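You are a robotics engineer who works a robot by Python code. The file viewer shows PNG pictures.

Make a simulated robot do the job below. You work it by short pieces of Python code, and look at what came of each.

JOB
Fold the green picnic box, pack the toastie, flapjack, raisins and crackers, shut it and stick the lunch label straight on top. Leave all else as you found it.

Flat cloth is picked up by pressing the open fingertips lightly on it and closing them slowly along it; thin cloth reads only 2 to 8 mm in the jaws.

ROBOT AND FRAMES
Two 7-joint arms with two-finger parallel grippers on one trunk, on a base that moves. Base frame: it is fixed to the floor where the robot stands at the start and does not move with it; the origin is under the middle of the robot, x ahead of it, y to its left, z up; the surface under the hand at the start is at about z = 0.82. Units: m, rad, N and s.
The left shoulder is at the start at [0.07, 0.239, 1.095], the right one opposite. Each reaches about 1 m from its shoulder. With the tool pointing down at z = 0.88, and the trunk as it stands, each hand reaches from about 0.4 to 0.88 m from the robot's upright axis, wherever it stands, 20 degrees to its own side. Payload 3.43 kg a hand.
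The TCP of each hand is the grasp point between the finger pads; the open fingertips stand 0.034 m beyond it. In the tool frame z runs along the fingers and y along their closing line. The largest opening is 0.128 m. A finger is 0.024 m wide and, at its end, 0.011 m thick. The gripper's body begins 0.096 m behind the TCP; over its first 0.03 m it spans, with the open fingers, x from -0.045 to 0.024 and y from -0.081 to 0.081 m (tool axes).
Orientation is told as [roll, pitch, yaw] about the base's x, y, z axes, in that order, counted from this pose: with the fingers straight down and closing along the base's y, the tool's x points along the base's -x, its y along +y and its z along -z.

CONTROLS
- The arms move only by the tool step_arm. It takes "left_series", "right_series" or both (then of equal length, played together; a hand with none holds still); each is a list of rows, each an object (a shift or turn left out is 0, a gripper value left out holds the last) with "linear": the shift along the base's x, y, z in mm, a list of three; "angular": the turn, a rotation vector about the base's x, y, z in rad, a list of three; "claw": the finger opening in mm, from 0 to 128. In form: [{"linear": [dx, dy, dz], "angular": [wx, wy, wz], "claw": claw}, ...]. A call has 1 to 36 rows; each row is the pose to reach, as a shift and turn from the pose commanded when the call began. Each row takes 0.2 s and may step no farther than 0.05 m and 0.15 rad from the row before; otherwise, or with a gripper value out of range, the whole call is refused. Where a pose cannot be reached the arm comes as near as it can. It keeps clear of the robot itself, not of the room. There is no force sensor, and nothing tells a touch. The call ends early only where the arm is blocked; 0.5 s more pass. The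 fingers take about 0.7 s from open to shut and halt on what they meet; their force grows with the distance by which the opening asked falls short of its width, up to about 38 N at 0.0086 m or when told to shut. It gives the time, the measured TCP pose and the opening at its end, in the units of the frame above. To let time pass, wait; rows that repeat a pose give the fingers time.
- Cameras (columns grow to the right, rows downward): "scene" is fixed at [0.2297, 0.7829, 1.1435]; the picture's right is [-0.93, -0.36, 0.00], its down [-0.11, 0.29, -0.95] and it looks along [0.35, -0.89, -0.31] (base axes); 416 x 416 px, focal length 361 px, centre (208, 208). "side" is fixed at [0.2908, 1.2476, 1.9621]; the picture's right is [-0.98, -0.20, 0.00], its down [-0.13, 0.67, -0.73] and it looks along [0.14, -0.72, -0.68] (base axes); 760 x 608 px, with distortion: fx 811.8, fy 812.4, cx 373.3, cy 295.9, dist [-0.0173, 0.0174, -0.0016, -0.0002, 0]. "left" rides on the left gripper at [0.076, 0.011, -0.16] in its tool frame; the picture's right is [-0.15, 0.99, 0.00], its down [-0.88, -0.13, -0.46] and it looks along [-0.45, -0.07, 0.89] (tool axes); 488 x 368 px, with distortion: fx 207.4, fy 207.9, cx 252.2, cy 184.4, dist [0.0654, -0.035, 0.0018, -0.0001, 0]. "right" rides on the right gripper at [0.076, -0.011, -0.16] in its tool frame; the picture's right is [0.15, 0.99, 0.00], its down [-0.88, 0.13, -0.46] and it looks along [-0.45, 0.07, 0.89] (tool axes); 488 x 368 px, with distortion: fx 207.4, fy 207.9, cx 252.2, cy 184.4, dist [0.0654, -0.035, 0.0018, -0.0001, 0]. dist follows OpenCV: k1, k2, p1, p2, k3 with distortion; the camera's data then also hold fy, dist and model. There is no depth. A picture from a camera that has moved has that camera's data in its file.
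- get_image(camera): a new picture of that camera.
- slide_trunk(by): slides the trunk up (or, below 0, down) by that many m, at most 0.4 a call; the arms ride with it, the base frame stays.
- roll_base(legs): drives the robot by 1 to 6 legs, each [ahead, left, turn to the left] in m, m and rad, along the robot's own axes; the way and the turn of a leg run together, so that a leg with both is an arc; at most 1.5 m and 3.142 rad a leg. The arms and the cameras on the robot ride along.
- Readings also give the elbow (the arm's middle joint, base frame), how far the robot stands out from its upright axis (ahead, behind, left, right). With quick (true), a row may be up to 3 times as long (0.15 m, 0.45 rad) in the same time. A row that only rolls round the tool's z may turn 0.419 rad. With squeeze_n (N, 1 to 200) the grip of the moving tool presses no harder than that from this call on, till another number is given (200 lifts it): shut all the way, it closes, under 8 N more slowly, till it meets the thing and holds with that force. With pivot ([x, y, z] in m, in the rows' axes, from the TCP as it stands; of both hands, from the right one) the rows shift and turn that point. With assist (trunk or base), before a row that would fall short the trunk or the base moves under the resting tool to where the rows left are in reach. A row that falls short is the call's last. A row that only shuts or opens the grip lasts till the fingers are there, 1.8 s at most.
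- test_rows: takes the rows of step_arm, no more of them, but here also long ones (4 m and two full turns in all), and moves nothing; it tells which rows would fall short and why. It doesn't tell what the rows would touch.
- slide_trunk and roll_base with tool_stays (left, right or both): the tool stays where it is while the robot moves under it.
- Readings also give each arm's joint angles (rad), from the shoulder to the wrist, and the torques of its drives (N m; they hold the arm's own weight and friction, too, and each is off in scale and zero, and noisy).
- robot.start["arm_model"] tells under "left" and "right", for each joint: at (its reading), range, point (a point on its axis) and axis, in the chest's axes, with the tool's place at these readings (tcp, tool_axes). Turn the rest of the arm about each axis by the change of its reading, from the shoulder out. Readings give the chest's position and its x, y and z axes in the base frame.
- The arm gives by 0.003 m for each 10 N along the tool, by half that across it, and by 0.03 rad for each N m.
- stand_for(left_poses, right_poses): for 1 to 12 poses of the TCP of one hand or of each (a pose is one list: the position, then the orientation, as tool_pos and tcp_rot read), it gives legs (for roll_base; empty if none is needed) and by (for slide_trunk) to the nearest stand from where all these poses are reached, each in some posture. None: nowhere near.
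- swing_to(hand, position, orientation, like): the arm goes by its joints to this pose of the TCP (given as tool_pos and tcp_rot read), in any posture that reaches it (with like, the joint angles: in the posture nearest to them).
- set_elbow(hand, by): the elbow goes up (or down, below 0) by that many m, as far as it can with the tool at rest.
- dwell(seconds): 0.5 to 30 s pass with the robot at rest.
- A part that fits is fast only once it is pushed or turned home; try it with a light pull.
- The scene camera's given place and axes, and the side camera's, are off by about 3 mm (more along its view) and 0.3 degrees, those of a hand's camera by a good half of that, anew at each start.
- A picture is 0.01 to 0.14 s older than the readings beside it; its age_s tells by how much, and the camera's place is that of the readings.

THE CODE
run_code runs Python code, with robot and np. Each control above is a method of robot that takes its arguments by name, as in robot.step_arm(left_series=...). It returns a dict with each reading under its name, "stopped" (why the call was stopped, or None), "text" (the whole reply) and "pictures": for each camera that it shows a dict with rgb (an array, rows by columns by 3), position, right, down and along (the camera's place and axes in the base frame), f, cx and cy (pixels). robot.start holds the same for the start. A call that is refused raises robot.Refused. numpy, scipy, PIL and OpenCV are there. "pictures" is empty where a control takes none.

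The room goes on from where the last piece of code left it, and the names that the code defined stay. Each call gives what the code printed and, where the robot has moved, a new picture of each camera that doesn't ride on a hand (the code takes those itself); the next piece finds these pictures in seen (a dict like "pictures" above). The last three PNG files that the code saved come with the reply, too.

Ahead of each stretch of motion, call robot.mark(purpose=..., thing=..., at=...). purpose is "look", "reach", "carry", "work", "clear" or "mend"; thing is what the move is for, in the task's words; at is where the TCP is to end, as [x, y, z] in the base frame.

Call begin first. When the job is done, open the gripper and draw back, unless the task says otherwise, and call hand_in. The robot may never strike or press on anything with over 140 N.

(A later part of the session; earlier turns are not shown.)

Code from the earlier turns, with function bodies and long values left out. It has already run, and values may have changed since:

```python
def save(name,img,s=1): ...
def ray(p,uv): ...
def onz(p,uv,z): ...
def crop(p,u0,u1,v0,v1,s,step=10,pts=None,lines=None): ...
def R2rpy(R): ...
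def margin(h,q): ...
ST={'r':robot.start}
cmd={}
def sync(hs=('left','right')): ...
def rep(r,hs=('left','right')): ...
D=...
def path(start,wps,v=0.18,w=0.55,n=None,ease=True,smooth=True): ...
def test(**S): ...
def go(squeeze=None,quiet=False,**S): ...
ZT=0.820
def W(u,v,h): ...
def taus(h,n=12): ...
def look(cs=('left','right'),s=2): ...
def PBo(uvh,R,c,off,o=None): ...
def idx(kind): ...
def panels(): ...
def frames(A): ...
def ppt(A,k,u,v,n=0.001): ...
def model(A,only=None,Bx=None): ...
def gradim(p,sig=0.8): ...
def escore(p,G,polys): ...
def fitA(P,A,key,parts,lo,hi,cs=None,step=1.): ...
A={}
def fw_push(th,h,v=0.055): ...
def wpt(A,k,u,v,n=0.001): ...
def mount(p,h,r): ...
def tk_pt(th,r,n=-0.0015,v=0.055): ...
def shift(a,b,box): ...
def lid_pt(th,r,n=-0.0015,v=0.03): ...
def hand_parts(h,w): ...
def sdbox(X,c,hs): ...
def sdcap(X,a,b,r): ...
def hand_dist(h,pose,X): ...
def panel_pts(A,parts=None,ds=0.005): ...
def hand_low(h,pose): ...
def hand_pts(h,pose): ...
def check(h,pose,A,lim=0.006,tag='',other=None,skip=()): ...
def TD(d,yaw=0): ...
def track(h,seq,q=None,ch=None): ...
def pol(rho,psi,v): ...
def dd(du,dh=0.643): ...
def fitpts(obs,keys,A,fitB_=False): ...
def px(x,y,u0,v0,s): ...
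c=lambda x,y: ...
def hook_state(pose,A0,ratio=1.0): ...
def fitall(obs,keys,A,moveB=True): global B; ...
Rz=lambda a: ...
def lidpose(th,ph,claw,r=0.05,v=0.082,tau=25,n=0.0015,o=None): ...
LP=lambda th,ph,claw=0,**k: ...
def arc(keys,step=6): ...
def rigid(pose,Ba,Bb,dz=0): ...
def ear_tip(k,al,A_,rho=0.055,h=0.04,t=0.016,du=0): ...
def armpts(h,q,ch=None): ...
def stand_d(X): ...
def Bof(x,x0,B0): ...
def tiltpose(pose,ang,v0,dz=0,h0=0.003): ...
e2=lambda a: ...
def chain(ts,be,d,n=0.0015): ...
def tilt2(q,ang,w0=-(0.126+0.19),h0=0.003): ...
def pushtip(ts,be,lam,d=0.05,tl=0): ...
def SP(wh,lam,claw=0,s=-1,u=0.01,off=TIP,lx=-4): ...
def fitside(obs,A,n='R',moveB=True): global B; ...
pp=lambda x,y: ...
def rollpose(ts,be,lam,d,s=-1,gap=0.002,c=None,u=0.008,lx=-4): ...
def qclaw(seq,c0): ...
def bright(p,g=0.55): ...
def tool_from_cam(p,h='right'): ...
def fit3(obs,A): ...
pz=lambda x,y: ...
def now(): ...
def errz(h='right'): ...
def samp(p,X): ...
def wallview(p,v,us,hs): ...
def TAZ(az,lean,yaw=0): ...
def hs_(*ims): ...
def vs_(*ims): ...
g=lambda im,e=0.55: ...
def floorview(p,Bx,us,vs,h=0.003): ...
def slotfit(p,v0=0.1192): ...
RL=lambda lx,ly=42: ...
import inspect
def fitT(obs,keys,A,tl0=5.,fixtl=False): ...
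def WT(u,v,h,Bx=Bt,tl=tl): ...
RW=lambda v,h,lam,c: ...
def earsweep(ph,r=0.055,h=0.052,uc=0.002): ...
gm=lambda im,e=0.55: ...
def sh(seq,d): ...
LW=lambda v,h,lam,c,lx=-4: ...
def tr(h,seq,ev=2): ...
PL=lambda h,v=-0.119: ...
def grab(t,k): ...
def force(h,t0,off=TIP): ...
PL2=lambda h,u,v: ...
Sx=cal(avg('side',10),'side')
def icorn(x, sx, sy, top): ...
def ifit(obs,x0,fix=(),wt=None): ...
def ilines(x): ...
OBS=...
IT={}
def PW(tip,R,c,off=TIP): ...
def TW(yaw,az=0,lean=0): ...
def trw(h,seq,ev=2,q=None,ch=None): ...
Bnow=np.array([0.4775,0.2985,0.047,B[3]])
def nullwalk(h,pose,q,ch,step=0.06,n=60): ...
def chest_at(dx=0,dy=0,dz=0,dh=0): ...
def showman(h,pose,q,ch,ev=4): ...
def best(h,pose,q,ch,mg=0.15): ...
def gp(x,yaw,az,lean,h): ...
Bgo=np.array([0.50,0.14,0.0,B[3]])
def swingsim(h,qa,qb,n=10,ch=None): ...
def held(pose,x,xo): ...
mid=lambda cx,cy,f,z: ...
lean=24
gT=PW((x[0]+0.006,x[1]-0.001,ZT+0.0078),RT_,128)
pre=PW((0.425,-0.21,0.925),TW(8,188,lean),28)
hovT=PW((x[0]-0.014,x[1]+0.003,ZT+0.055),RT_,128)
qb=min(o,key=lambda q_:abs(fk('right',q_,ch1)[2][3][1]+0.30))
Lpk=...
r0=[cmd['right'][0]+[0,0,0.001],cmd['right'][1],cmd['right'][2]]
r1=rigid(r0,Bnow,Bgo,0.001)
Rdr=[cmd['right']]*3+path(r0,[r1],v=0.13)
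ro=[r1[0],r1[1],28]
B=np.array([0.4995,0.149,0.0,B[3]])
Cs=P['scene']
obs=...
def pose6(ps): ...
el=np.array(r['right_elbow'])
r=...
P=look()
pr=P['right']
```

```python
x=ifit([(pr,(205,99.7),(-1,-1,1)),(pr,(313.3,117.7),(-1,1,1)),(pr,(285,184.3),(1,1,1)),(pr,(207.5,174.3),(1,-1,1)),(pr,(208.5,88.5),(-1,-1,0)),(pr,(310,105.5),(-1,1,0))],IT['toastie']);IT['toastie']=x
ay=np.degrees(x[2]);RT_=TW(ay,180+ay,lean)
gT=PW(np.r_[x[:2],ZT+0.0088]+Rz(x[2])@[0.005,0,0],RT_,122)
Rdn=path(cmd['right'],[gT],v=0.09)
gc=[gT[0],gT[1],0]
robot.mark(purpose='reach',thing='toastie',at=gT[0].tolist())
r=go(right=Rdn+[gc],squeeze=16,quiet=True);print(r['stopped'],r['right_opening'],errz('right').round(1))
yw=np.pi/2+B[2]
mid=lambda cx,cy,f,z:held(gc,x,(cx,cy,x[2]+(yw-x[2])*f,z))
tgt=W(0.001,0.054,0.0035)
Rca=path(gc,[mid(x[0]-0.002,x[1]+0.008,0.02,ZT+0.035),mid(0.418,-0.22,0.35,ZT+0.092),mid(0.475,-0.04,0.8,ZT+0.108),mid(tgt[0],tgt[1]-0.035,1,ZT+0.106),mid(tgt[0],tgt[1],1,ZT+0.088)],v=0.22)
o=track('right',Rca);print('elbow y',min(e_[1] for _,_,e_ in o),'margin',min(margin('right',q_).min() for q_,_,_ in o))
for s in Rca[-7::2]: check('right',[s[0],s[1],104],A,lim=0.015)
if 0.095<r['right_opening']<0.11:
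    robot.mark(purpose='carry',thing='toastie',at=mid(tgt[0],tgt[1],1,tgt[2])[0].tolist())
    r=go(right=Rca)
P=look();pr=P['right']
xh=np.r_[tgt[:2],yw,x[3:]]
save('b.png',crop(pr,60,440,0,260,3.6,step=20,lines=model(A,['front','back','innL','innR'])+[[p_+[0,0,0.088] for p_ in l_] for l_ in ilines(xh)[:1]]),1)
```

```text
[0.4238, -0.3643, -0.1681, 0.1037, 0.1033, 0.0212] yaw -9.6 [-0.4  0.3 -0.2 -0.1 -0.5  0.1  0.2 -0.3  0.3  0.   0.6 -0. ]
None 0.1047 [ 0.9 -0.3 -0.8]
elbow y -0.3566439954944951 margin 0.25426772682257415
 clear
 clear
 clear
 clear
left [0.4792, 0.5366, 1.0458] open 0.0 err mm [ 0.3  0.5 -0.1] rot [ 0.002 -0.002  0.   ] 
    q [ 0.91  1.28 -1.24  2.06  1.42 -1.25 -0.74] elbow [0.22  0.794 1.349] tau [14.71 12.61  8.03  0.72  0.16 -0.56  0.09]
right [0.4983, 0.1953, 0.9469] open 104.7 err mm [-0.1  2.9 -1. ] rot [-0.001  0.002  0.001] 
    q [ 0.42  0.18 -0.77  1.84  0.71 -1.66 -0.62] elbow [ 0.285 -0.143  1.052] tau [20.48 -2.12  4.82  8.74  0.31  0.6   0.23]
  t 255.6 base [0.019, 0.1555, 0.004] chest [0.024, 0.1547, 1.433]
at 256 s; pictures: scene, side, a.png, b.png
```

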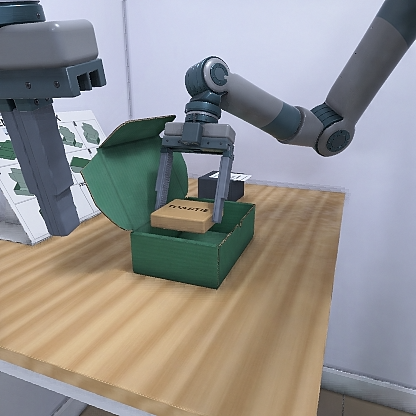

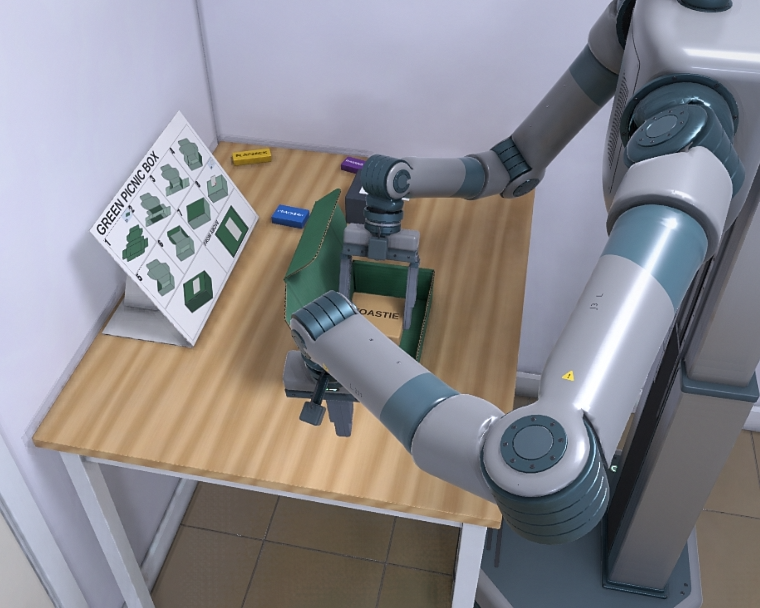

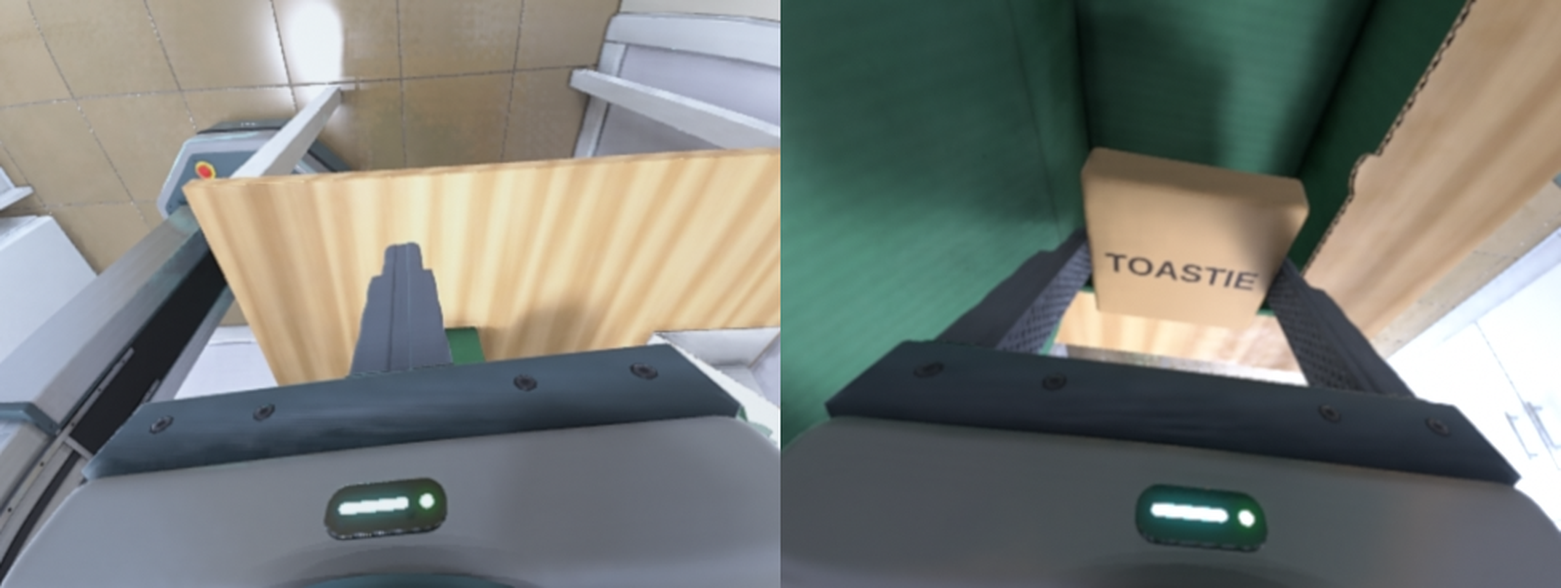

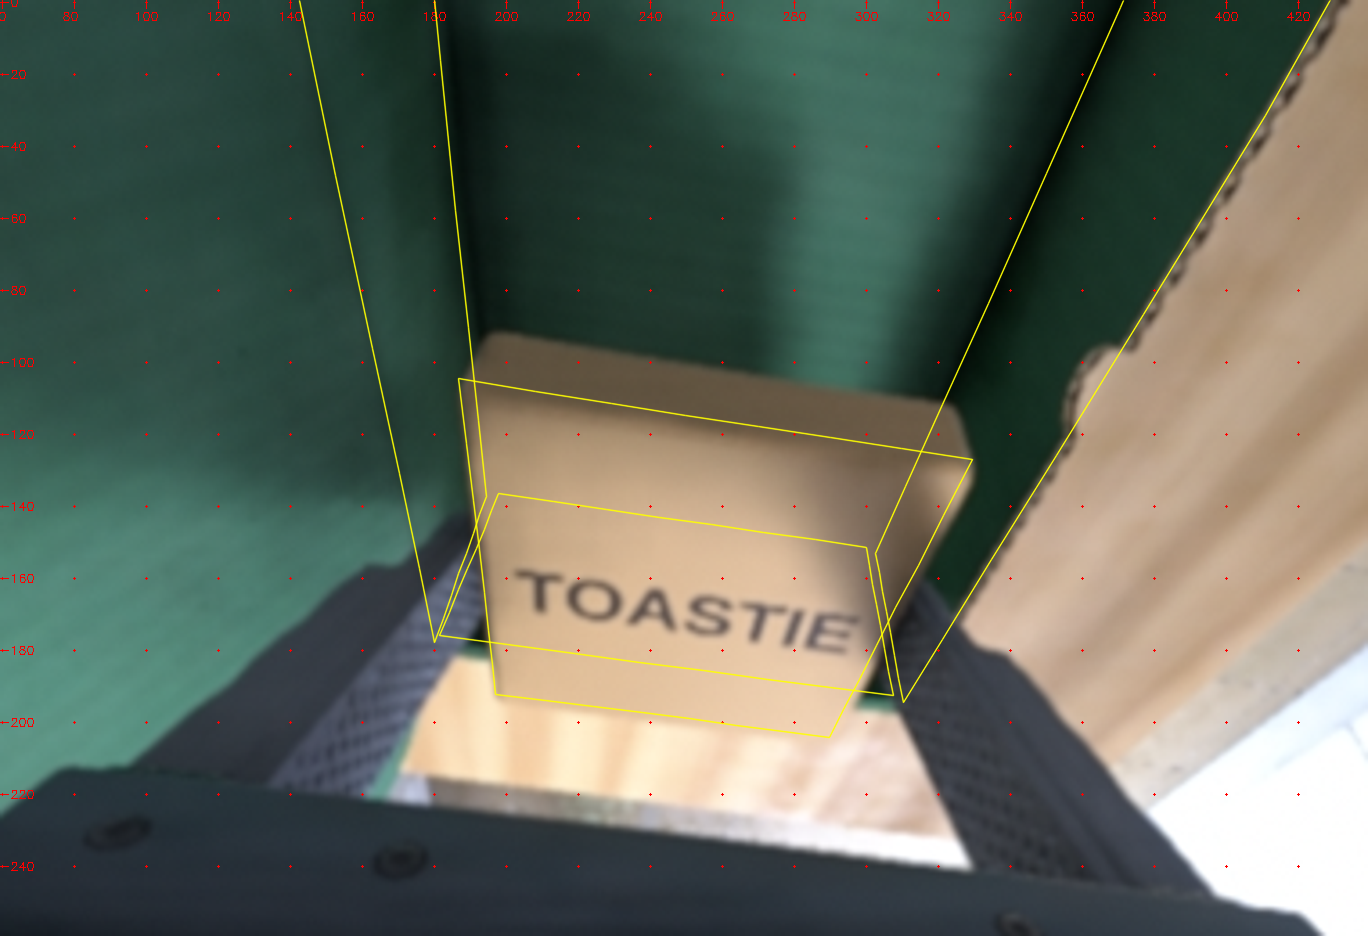

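```python
pl_=mid(tgt[0],tgt[1]-0.002,1,ZT+0.0037)
Rdn=path(cmd['right'],[mid(tgt[0],tgt[1]-0.002,1,ZT+0.05),pl_],v=0.12)
r=go(right=Rdn,quiet=True);print(r['stopped'],errz('right').round(1))
op=[pl_[0],pl_[1],112]
robot.mark(purpose='clear',thing='toastie',at=(pl_[0]+[0,-0.02,0.1]).tolist())
Rup=[op]+path(op,[[op[0]+[0,-0.004,0.04],op[1],112],[op[0]+[0,-0.03,0.105],op[1],112]],v=0.2)
r=go(right=Rup)
P=look();pr=P['right']
save('b.png',crop(pr,60,440,0,260,3.6,step=20,lines=model(A,['front','back','innL','innR'])+[[p_+[0,0,0.003] for p_ in l_] for l_ in ilines(xh)]),1)
for uv in ((612,582),(640,500),(668,420)):
    c_,d_=ray(Sx,uv);d_=d_[0];print([(c_+d_*(y_-c_[1])/d_[1]).round(3).tolist() for y_ in (0.20,0.27)])
save('c.png',crop(P['side'],480,760,300,608,3,step=20),1)
```

```text
None [-0.5  0.8 -0.8]
left [0.4793, 0.537, 1.0456] open 0.0 err mm [ 0.4  0.9 -0.3] rot [0. 0. 0.] 
    q [ 0.91  1.28 -1.24  2.05  1.43 -1.25 -0.74] elbow [0.219 0.791 1.349] tau [15.06 13.97  7.74  0.62 -0.17 -0.61 -0.14]
right [0.4988, 0.1599, 0.9676] open 111.9 err mm [ 0.4 -0.5 -1. ] rot [-0.003  0.002 -0.001] 
    q [ 0.43  0.24 -0.73  1.91  0.78 -1.7  -0.62] elbow [ 0.285 -0.165  1.061] tau [21.77  0.78  5.25  7.81  0.31  0.31  0.41]
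  t 258.9 base [0.019, 0.1555, 0.004] chest [0.0239, 0.1548, 1.4328]
[[-0.078, 0.2, 0.149], [-0.053, 0.27, 0.27]]
[[-0.067, 0.2, 0.495], [-0.044, 0.27, 0.593]]
[[-0.061, 0.2, 0.76], [-0.037, 0.27, 0.84]]
at 259 s; pictures: scene, side, a.png, b.png, c.png
```

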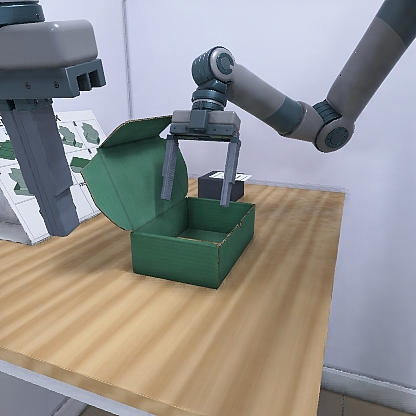

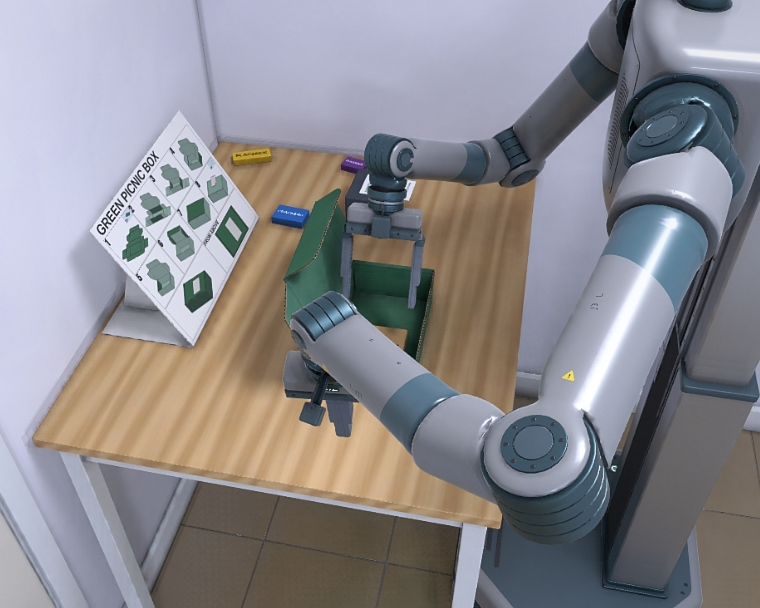

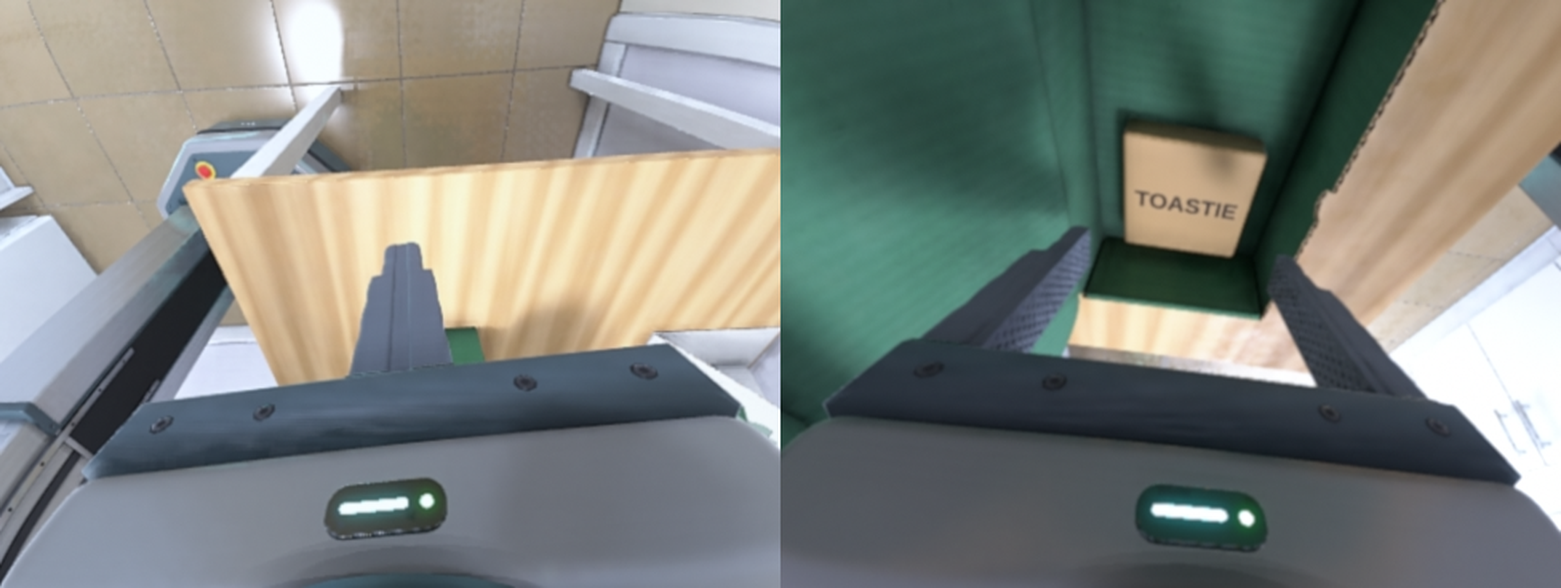

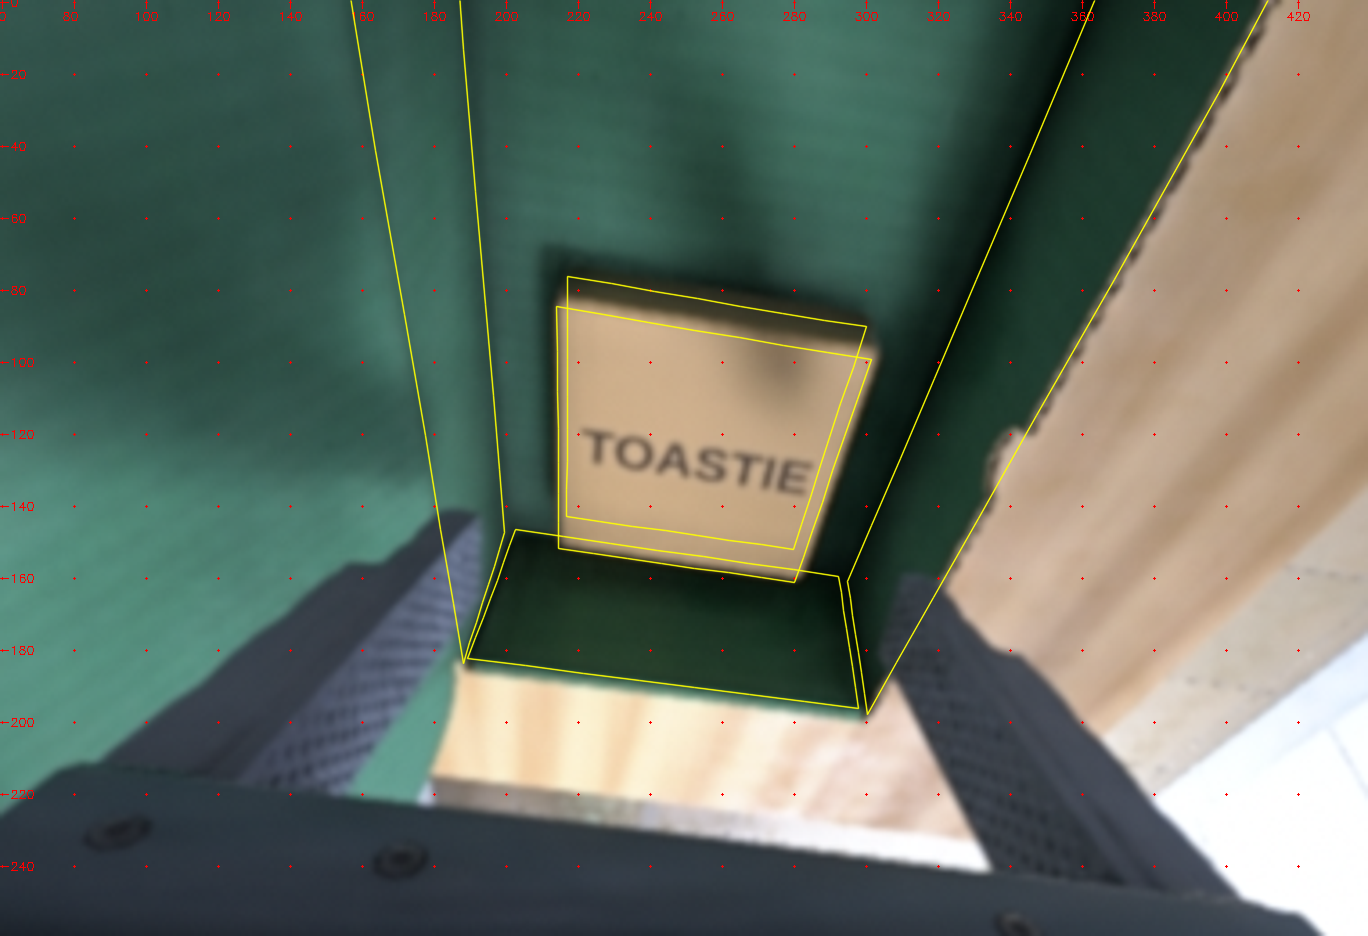

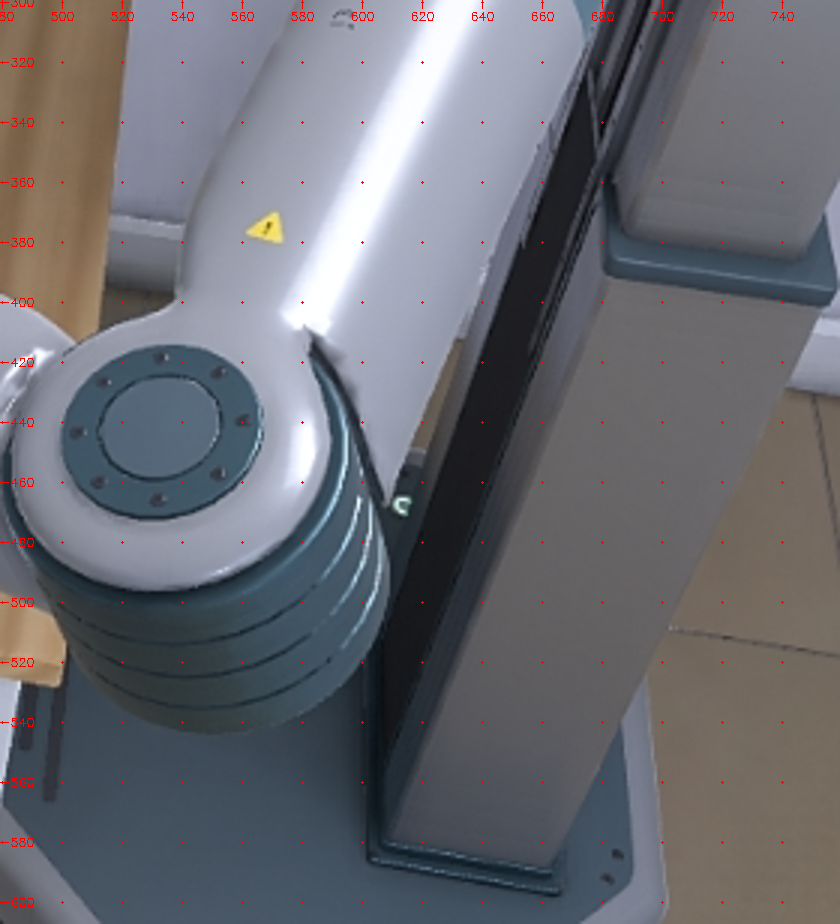

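```python
xf=IT['flapjack'];af=np.degrees(xf[2])
for lean_,fw_ in ((12,0.21),(20,0.19)):
    dB=np.array([fw_,-0.055,0]);print('== lean',lean_)
    RF_=TW(af+90,af+90,lean_)
    hovF=PW(np.r_[xf[:2],ZT+0.085]+[-0.012,0.02,0],RF_,122)
    preF=[hovF[0]-dB,RF_,122]
    R1=path(cmd['right'],[PW((0.51,0.02,0.945),TW(93,-87,18),112),PW((0.60,-0.14,0.945),TW(102,-80,4),116),preF],v=0.23)
    q1=trw('right',R1,4)
    ch2=chest_at(*dB)
    gF=PW(np.r_[xf[:2],ZT+0.0065],RF_,116)
    q2=trw('right',path(hovF,[gF],v=0.12),9,q1,ch2)
    upF=[gF[0]+[-0.03,0.03,0.10],RF_,0]
    q3=trw('right',path(gF,[upF]),9,q2,ch2)
    back=np.array([-0.16,0.055,0]);ch3=chest_at(*(dB+back));upB=[upF[0]+back,RF_,0]
    tf=W(0.001,-0.029,0.003);md=lambda cx,cy,f,z:held(gF,xf,(cx,cy,xf[2]+(B[2]-xf[2])*f,z))
    trw('right',path(upB,[md(0.56,-0.10,0.7,ZT+0.11),md(tf[0],tf[1]-0.03,1,ZT+0.105),md(tf[0],tf[1],1,ZT+0.07),md(tf[0],tf[1],1,tf[2])],v=0.23),3,q3,ch3)
```

```text
== lean 12
0 [0.499 0.15  0.939] 112.0 [ 0.43  0.28 -0.71  1.92  0.81 -1.71 -0.64] 0.0 [ 0.28 -0.18  1.06] 0.3 ymin -0.185
4 [ 0.527 -0.029  0.945] 113.2 [ 0.47  0.56 -0.61  1.92  0.96 -1.77 -0.87] 0.0 [ 0.28 -0.3   1.11] 0.24 ymin -0.297
8 [ 0.63  -0.19   0.941] 117.6 [ 0.67  0.67 -0.69  1.56  0.89 -1.73 -1.31] 0.0 [ 0.32 -0.33  1.18] 0.28 ymin -0.335
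12 [ 0.716 -0.327  0.905] 122.0 [ 0.82  0.65 -0.8   1.1   0.74 -1.48 -1.73] 0.0 [ 0.36 -0.33  1.21] 0.53 ymin -0.327
0 [ 0.928 -0.385  0.895] 121.2 [ 0.81  0.64 -0.8   1.06  0.74 -1.45 -1.75] 0.0 [ 0.57 -0.38  1.21] 0.55 ymin -0.378
4 [ 0.938 -0.402  0.826] 116.0 [ 0.83  0.53 -0.81  0.74  0.72 -1.25 -1.88] 0.0 [ 0.59 -0.34  1.19] 0.71 ymin -0.376
0 [ 0.935 -0.398  0.839] 101.5 [ 0.82  0.56 -0.81  0.83  0.72 -1.29 -1.84] 0.0 [ 0.59 -0.35  1.19] 0.71 ymin -0.373
4 [ 0.908 -0.372  0.926] 0.0 [ 0.79  0.7  -0.78  1.25  0.76 -1.55 -1.67] 0.0 [ 0.56 -0.4   1.21] 0.45 ymin -0.398
0 [ 0.73  -0.303  0.928] 8.6 [ 0.75  0.71 -0.78  1.34  0.75 -1.59 -1.59] 0.0 [ 0.39 -0.35  1.2 ] 0.42 ymin -0.350
3 [ 0.634 -0.211  0.934] 60.4 [ 0.59  0.72 -0.76  1.77  0.72 -1.8  -1.17] 0.0 [ 0.35 -0.35  1.17] 0.21 ymin -0.353
6 [ 0.564 -0.108  0.936] 112.2 [ 0.53  0.59 -0.81  1.98  0.65 -2.01 -0.83] 0.0 [ 0.34 -0.3   1.13] 0.0 ymin -0.304
9 [0.513 0.017 0.935] 116.0 [ 0.72  0.45 -1.21  2.02  0.79 -2.01 -0.31] 0.0 [ 0.41 -0.24  1.14] 0.0 ymin -0.245
12 [0.499 0.118 0.894] 116.0 [ 0.74  0.24 -1.36  1.83  0.76 -1.94 -0.15] 0.0 [ 0.43 -0.16  1.13] 0.07 ymin -0.155
14 [0.499 0.118 0.829] 116.0 [ 0.69  0.23 -1.41  1.69  0.68 -1.8  -0.21] 0.0 [ 0.41 -0.15  1.11] 0.21 ymin -0.152
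== lean 20
0 [0.499 0.15  0.939] 112.0 [ 0.43  0.28 -0.71  1.92  0.81 -1.71 -0.64] 0.0 [ 0.28 -0.18  1.06] 0.3 ymin -0.185
4 [ 0.528 -0.032  0.945] 113.2 [ 0.47  0.56 -0.61  1.92  0.96 -1.77 -0.87] 0.0 [ 0.28 -0.3   1.11] 0.24 ymin -0.299
8 [ 0.636 -0.194  0.941] 117.7 [ 0.68  0.66 -0.71  1.56  0.85 -1.73 -1.31] 0.0 [ 0.33 -0.33  1.18] 0.28 ymin -0.332
12 [ 0.736 -0.327  0.905] 122.0 [ 0.83  0.61 -0.86  1.09  0.61 -1.45 -1.65] 0.0 [ 0.37 -0.31  1.21] 0.55 ymin -0.312
0 [ 0.928 -0.385  0.895] 121.2 [ 0.83  0.6  -0.87  1.06  0.61 -1.43 -1.66] 0.0 [ 0.56 -0.36  1.2 ] 0.58 ymin -0.363
4 [ 0.938 -0.402  0.826] 116.0 [ 0.84  0.5  -0.88  0.73  0.59 -1.2  -1.76] 0.0 [ 0.58 -0.32  1.19] 0.7 ymin -0.360
0 [ 0.935 -0.398  0.839] 101.5 [ 0.83  0.53 -0.88  0.82  0.59 -1.25 -1.73] 0.0 [ 0.58 -0.33  1.19] 0.75 ymin -0.356
4 [ 0.908 -0.372  0.926] 0.0 [ 0.81  0.66 -0.85  1.24  0.62 -1.54 -1.6 ] 0.0 [ 0.55 -0.38  1.21] 0.47 ymin -0.384
0 [ 0.73  -0.303  0.928] 8.6 [ 0.78  0.68 -0.85  1.33  0.62 -1.59 -1.53] 0.0 [ 0.38 -0.33  1.2 ] 0.42 ymin -0.335
3 [ 0.634 -0.211  0.934] 60.5 [ 0.64  0.67 -0.84  1.73  0.58 -1.85 -1.15] 0.0 [ 0.35 -0.33  1.17] 0.16 ymin -0.332
6 [ 0.564 -0.108  0.936] 112.3 [ 0.69  0.59 -1.06  1.91  0.66 -2.   -0.7 ] 0.0001 [ 0.37 -0.3   1.16] 0.0 ymin -0.299
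9 [0.513 0.017 0.935] 116.0 [ 0.87  0.39 -1.4   1.91  0.86 -2.01 -0.22] 0.0 [ 0.43 -0.22  1.18] 0.0 ymin -0.220
12 [0.499 0.118 0.894] 116.0 [ 0.87  0.16 -1.5   1.69  0.85 -1.94 -0.09] 0.0 [ 0.45 -0.12  1.16] 0.07 ymin -0.123
14 [0.499 0.118 0.829] 116.0 [ 0.82  0.14 -1.56  1.55  0.78 -1.81 -0.15] 0.0 [ 0.43 -0.12  1.14] 0.2 ymin -0.116
at 259 s; pictures: none, as the robot has not moved
```

```python
dB=np.array([0.205,-0.04,0]);RF_=TW(af+90,af+90,15)
hovF=PW(np.r_[xf[:2],ZT+0.07]+[-0.022,0.012,0],RF_,122)
preF=[hovF[0]-dB,RF_,122]
R1=path(cmd['right'],[PW((0.505,0.02,0.945),TW(93,-87,18),112),PW((0.60,-0.13,0.945),TW(102,-80,4),116),PW((0.685,-0.26,0.93),TW(110,112,10),120),preF],v=0.23)
o=track('right',R1);print('elbow y',min(e_[1] for _,_,e_ in o))
print('stand',[round(stand_d(hand_pts('right',s)),3) for s in R1])
for s in R1[:7:2]: check('right',s,A,lim=0.015)
test(right=R1)
```

```text
elbow y -0.3336159057447533
stand [np.float64(0.242), np.float64(0.22), np.float64(0.206), np.float64(0.198), np.float64(0.162), np.float64(0.12), np.float64(0.084), np.float64(0.057), np.float64(0.048), np.float64(0.042), np.float64(0.035), np.float64(0.024), np.float64(0.033), np.float64(0.051)]
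 rail/tuck 8.8
 rail/tuck 11.4
 tip-/flR 12.8
 clear
TEST 14 rows: every row is in reach
at 259 s; pictures: scene, side
```

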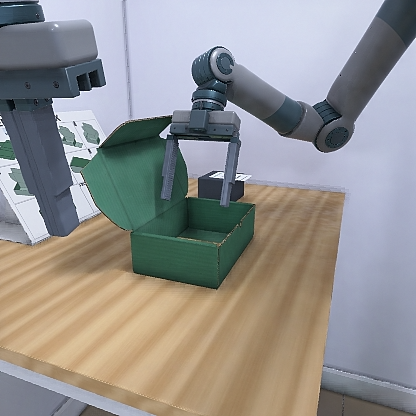

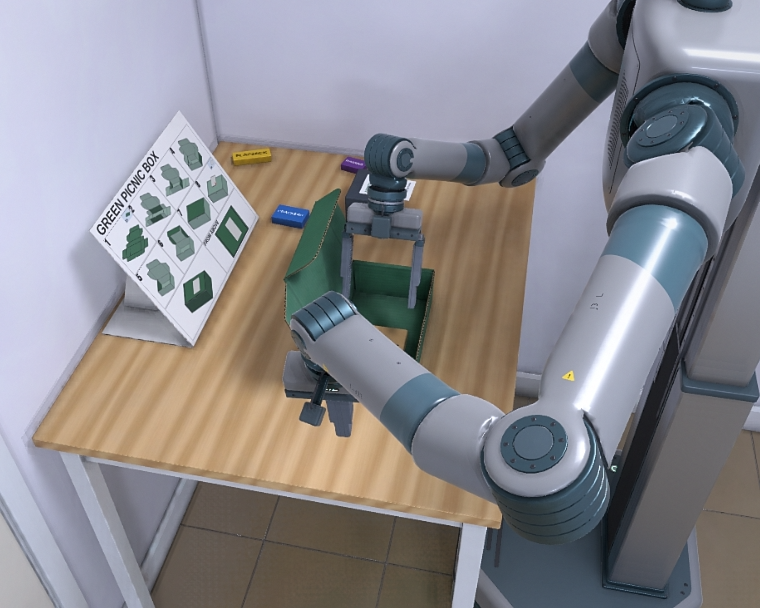

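```python
hovF=PW(np.r_[xf[:2],ZT+0.08]+[-0.022,0.012,0],RF_,122);preF=[hovF[0]-dB,RF_,122]
R1=path(cmd['right'],[PW((0.492,0.06,0.942),TW(91,-89,21),112),PW((0.505,-0.05,0.948),TW(95,-85,14),112),PW((0.60,-0.16,0.95),TW(103,-80,2),116),PW((0.69,-0.27,0.942),TW(110,112,10),120),preF],v=0.23)
print('stand',min(stand_d(hand_pts('right',s)) for s in R1))
for s in R1[:8]: check('right',s,A,lim=0.02)
robot.mark(purpose='reach',thing='flapjack',at=PW(np.r_[xf[:2],ZT+0.0065],RF_,0)[0].tolist())
r=go(right=R1,quiet=True);el=np.array(r['right_elbow']);print(r['stopped'],el)
if not r['stopped'] and el[1]>-0.335:
    r=robot.roll_base(legs=[[0.07,-0.04,0],[0.135,0,0]]);ST['r']=r;sync();rep(r)
P=look();pr=P['right']
save('b.png',crop(pr,120,380,20,240,5,step=20,lines=ilines(xf)),1)
```

```text
stand 0.036471243718902396
 rail/tuck 11.9
 rail/tuck 15.1
 clear
 clear
 clear
 clear
 clear
 clear
None [ 0.351 -0.346  1.211]
at 263 s; pictures: scene, side, a.png, b.png
```

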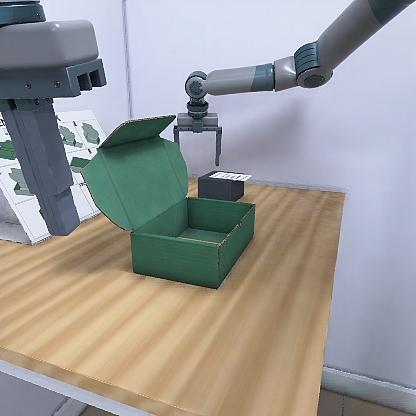

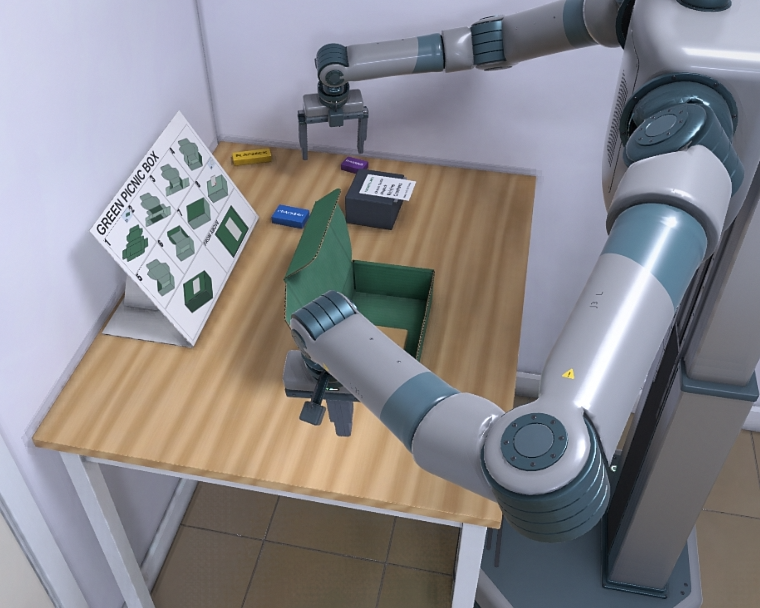

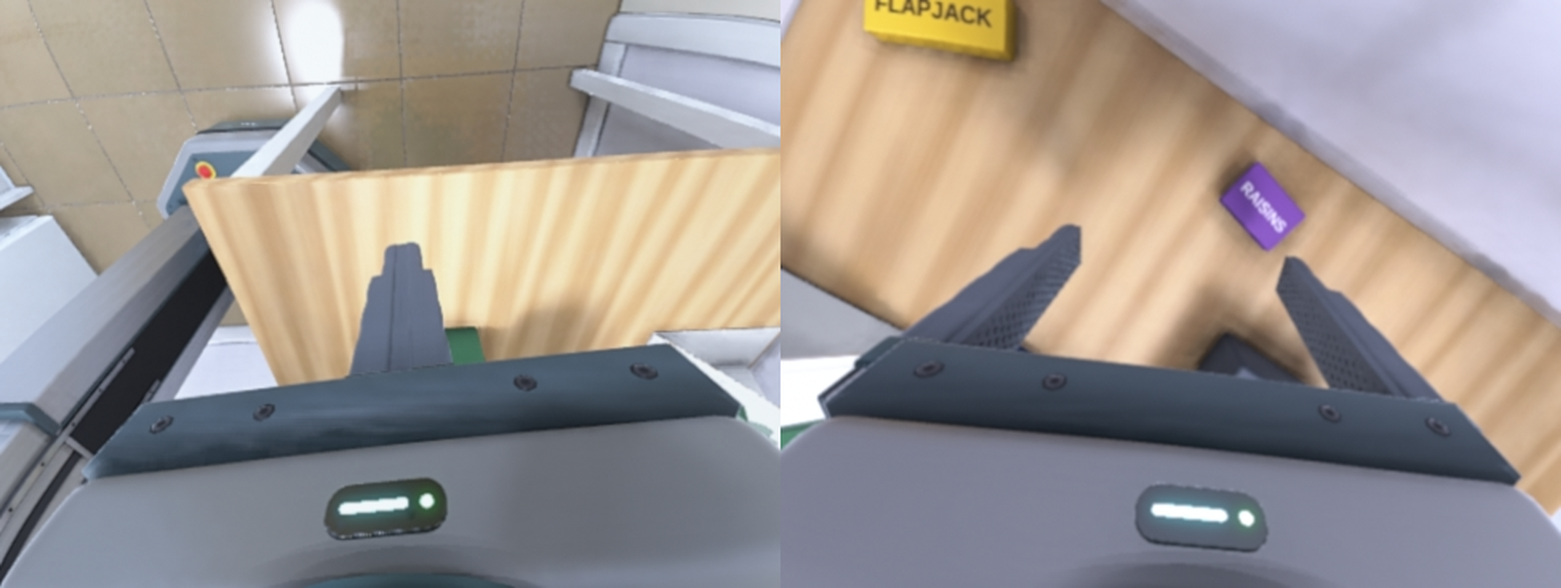

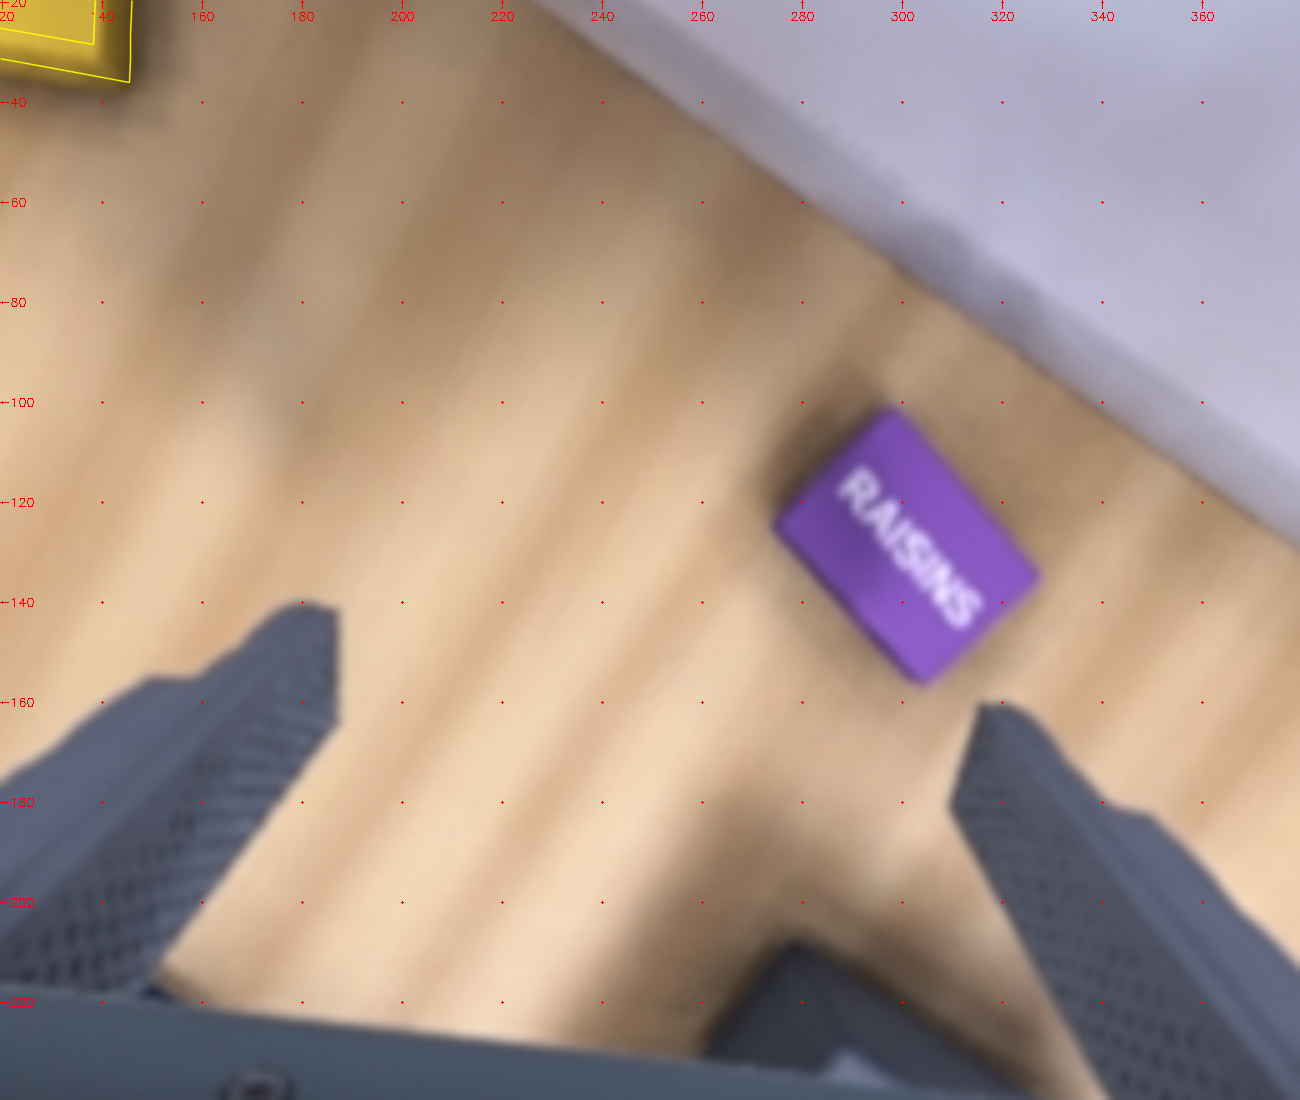

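```python
print([l for l in r['text'].split('\n') if 'stands' in l])
xr=ifit(OBS['raisins']+[(pr,(297.7,100),(1,-1,1)),(pr,(328,134.7),(-1,-1,1)),(pr,(304.3,156.8),(-1,1,1)),(pr,(274.3,124.3),(1,1,1))],IT['raisins'],wt=[.3]*5+[1]*4);IT['raisins']=xr
print('table edge',onz(pr,[(226,21),(300,73),(378,128)],ZT).round(4))
# wall from its foot on the floor, in the side picture
print('wall foot',onz(Sx,[(520,395),(545,398),(740,418)],0.0).round(3))
save('b.png',crop(Sx,500,760,360,440,6,step=20),1)
```

```text
['stands out: [0.766, 0.299, 0.719, 0.582]']
[0.6755, -0.4127, -0.2382, 0.0569, 0.0394, 0.0176] yaw -13.7 [-0.   0.1  0.  -0.  -0.1  0.1 -0.1  0.3 -0.1  0.2  0.1  0.1 -0.1 -0.1  0.1  0.1 -0.1 -0.1]
table edge [[ 0.817 -0.469  0.82 ]
 [ 0.712 -0.471  0.82 ]
 [ 0.585 -0.471  0.82 ]]
wall foot [[ 0.169 -0.473  0.   ]
 [ 0.091 -0.476  0.   ]
 [-0.501 -0.512  0.   ]]
at 263 s; pictures: b.png
```

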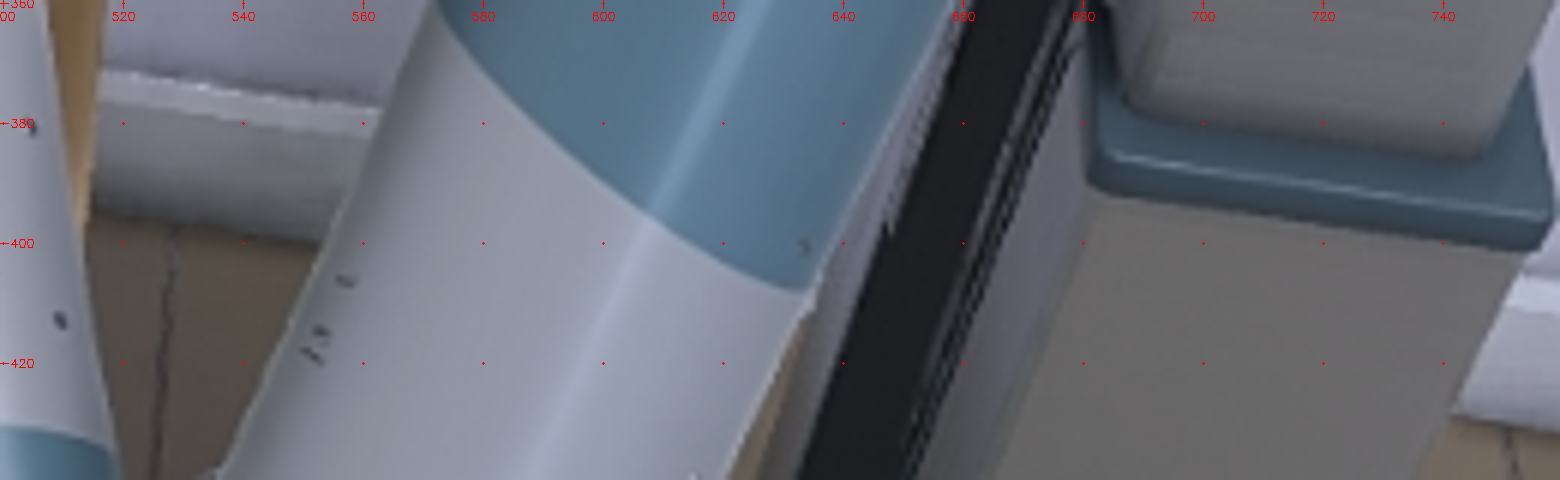

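```python
r=robot.roll_base(legs=[[0.07,-0.03,0],[0.135,0,0]]);ST['r']=r;sync();rep(r)
print([l for l in r['text'].split('\n') if 'stands' in l])
P=look();pr=P['right']
save('b.png',crop(pr,120,380,20,240,5,step=20,lines=ilines(xf)),1)
```

```text
left [0.6799, 0.5047, 1.0479] open 0.0 err mm [0. 0. 0.] rot [0. 0. 0.] 
    q [ 0.91  1.28 -1.23  2.06  1.42 -1.24 -0.75] elbow [0.423 0.762 1.348] tau [15.25 11.88  7.28  1.23  0.17 -0.6  -0.02]
right [0.91, -0.3735, 0.9334] open 121.8 err mm [0. 0. 0.] rot [0. 0. 0.] 
    q [ 0.81  0.7  -0.86  1.15  0.74 -1.44 -1.68] elbow [ 0.555 -0.38   1.213] tau [31.26 13.86  6.81  4.81 -0.22  0.17  0.19]
  t 265.0 base [0.2243, 0.1211, -0.007] chest [0.226, 0.122, 1.4334]
['stands out: [0.764, 0.299, 0.72, 0.582]']
at 265 s; pictures: scene, side, a.png, b.png
```

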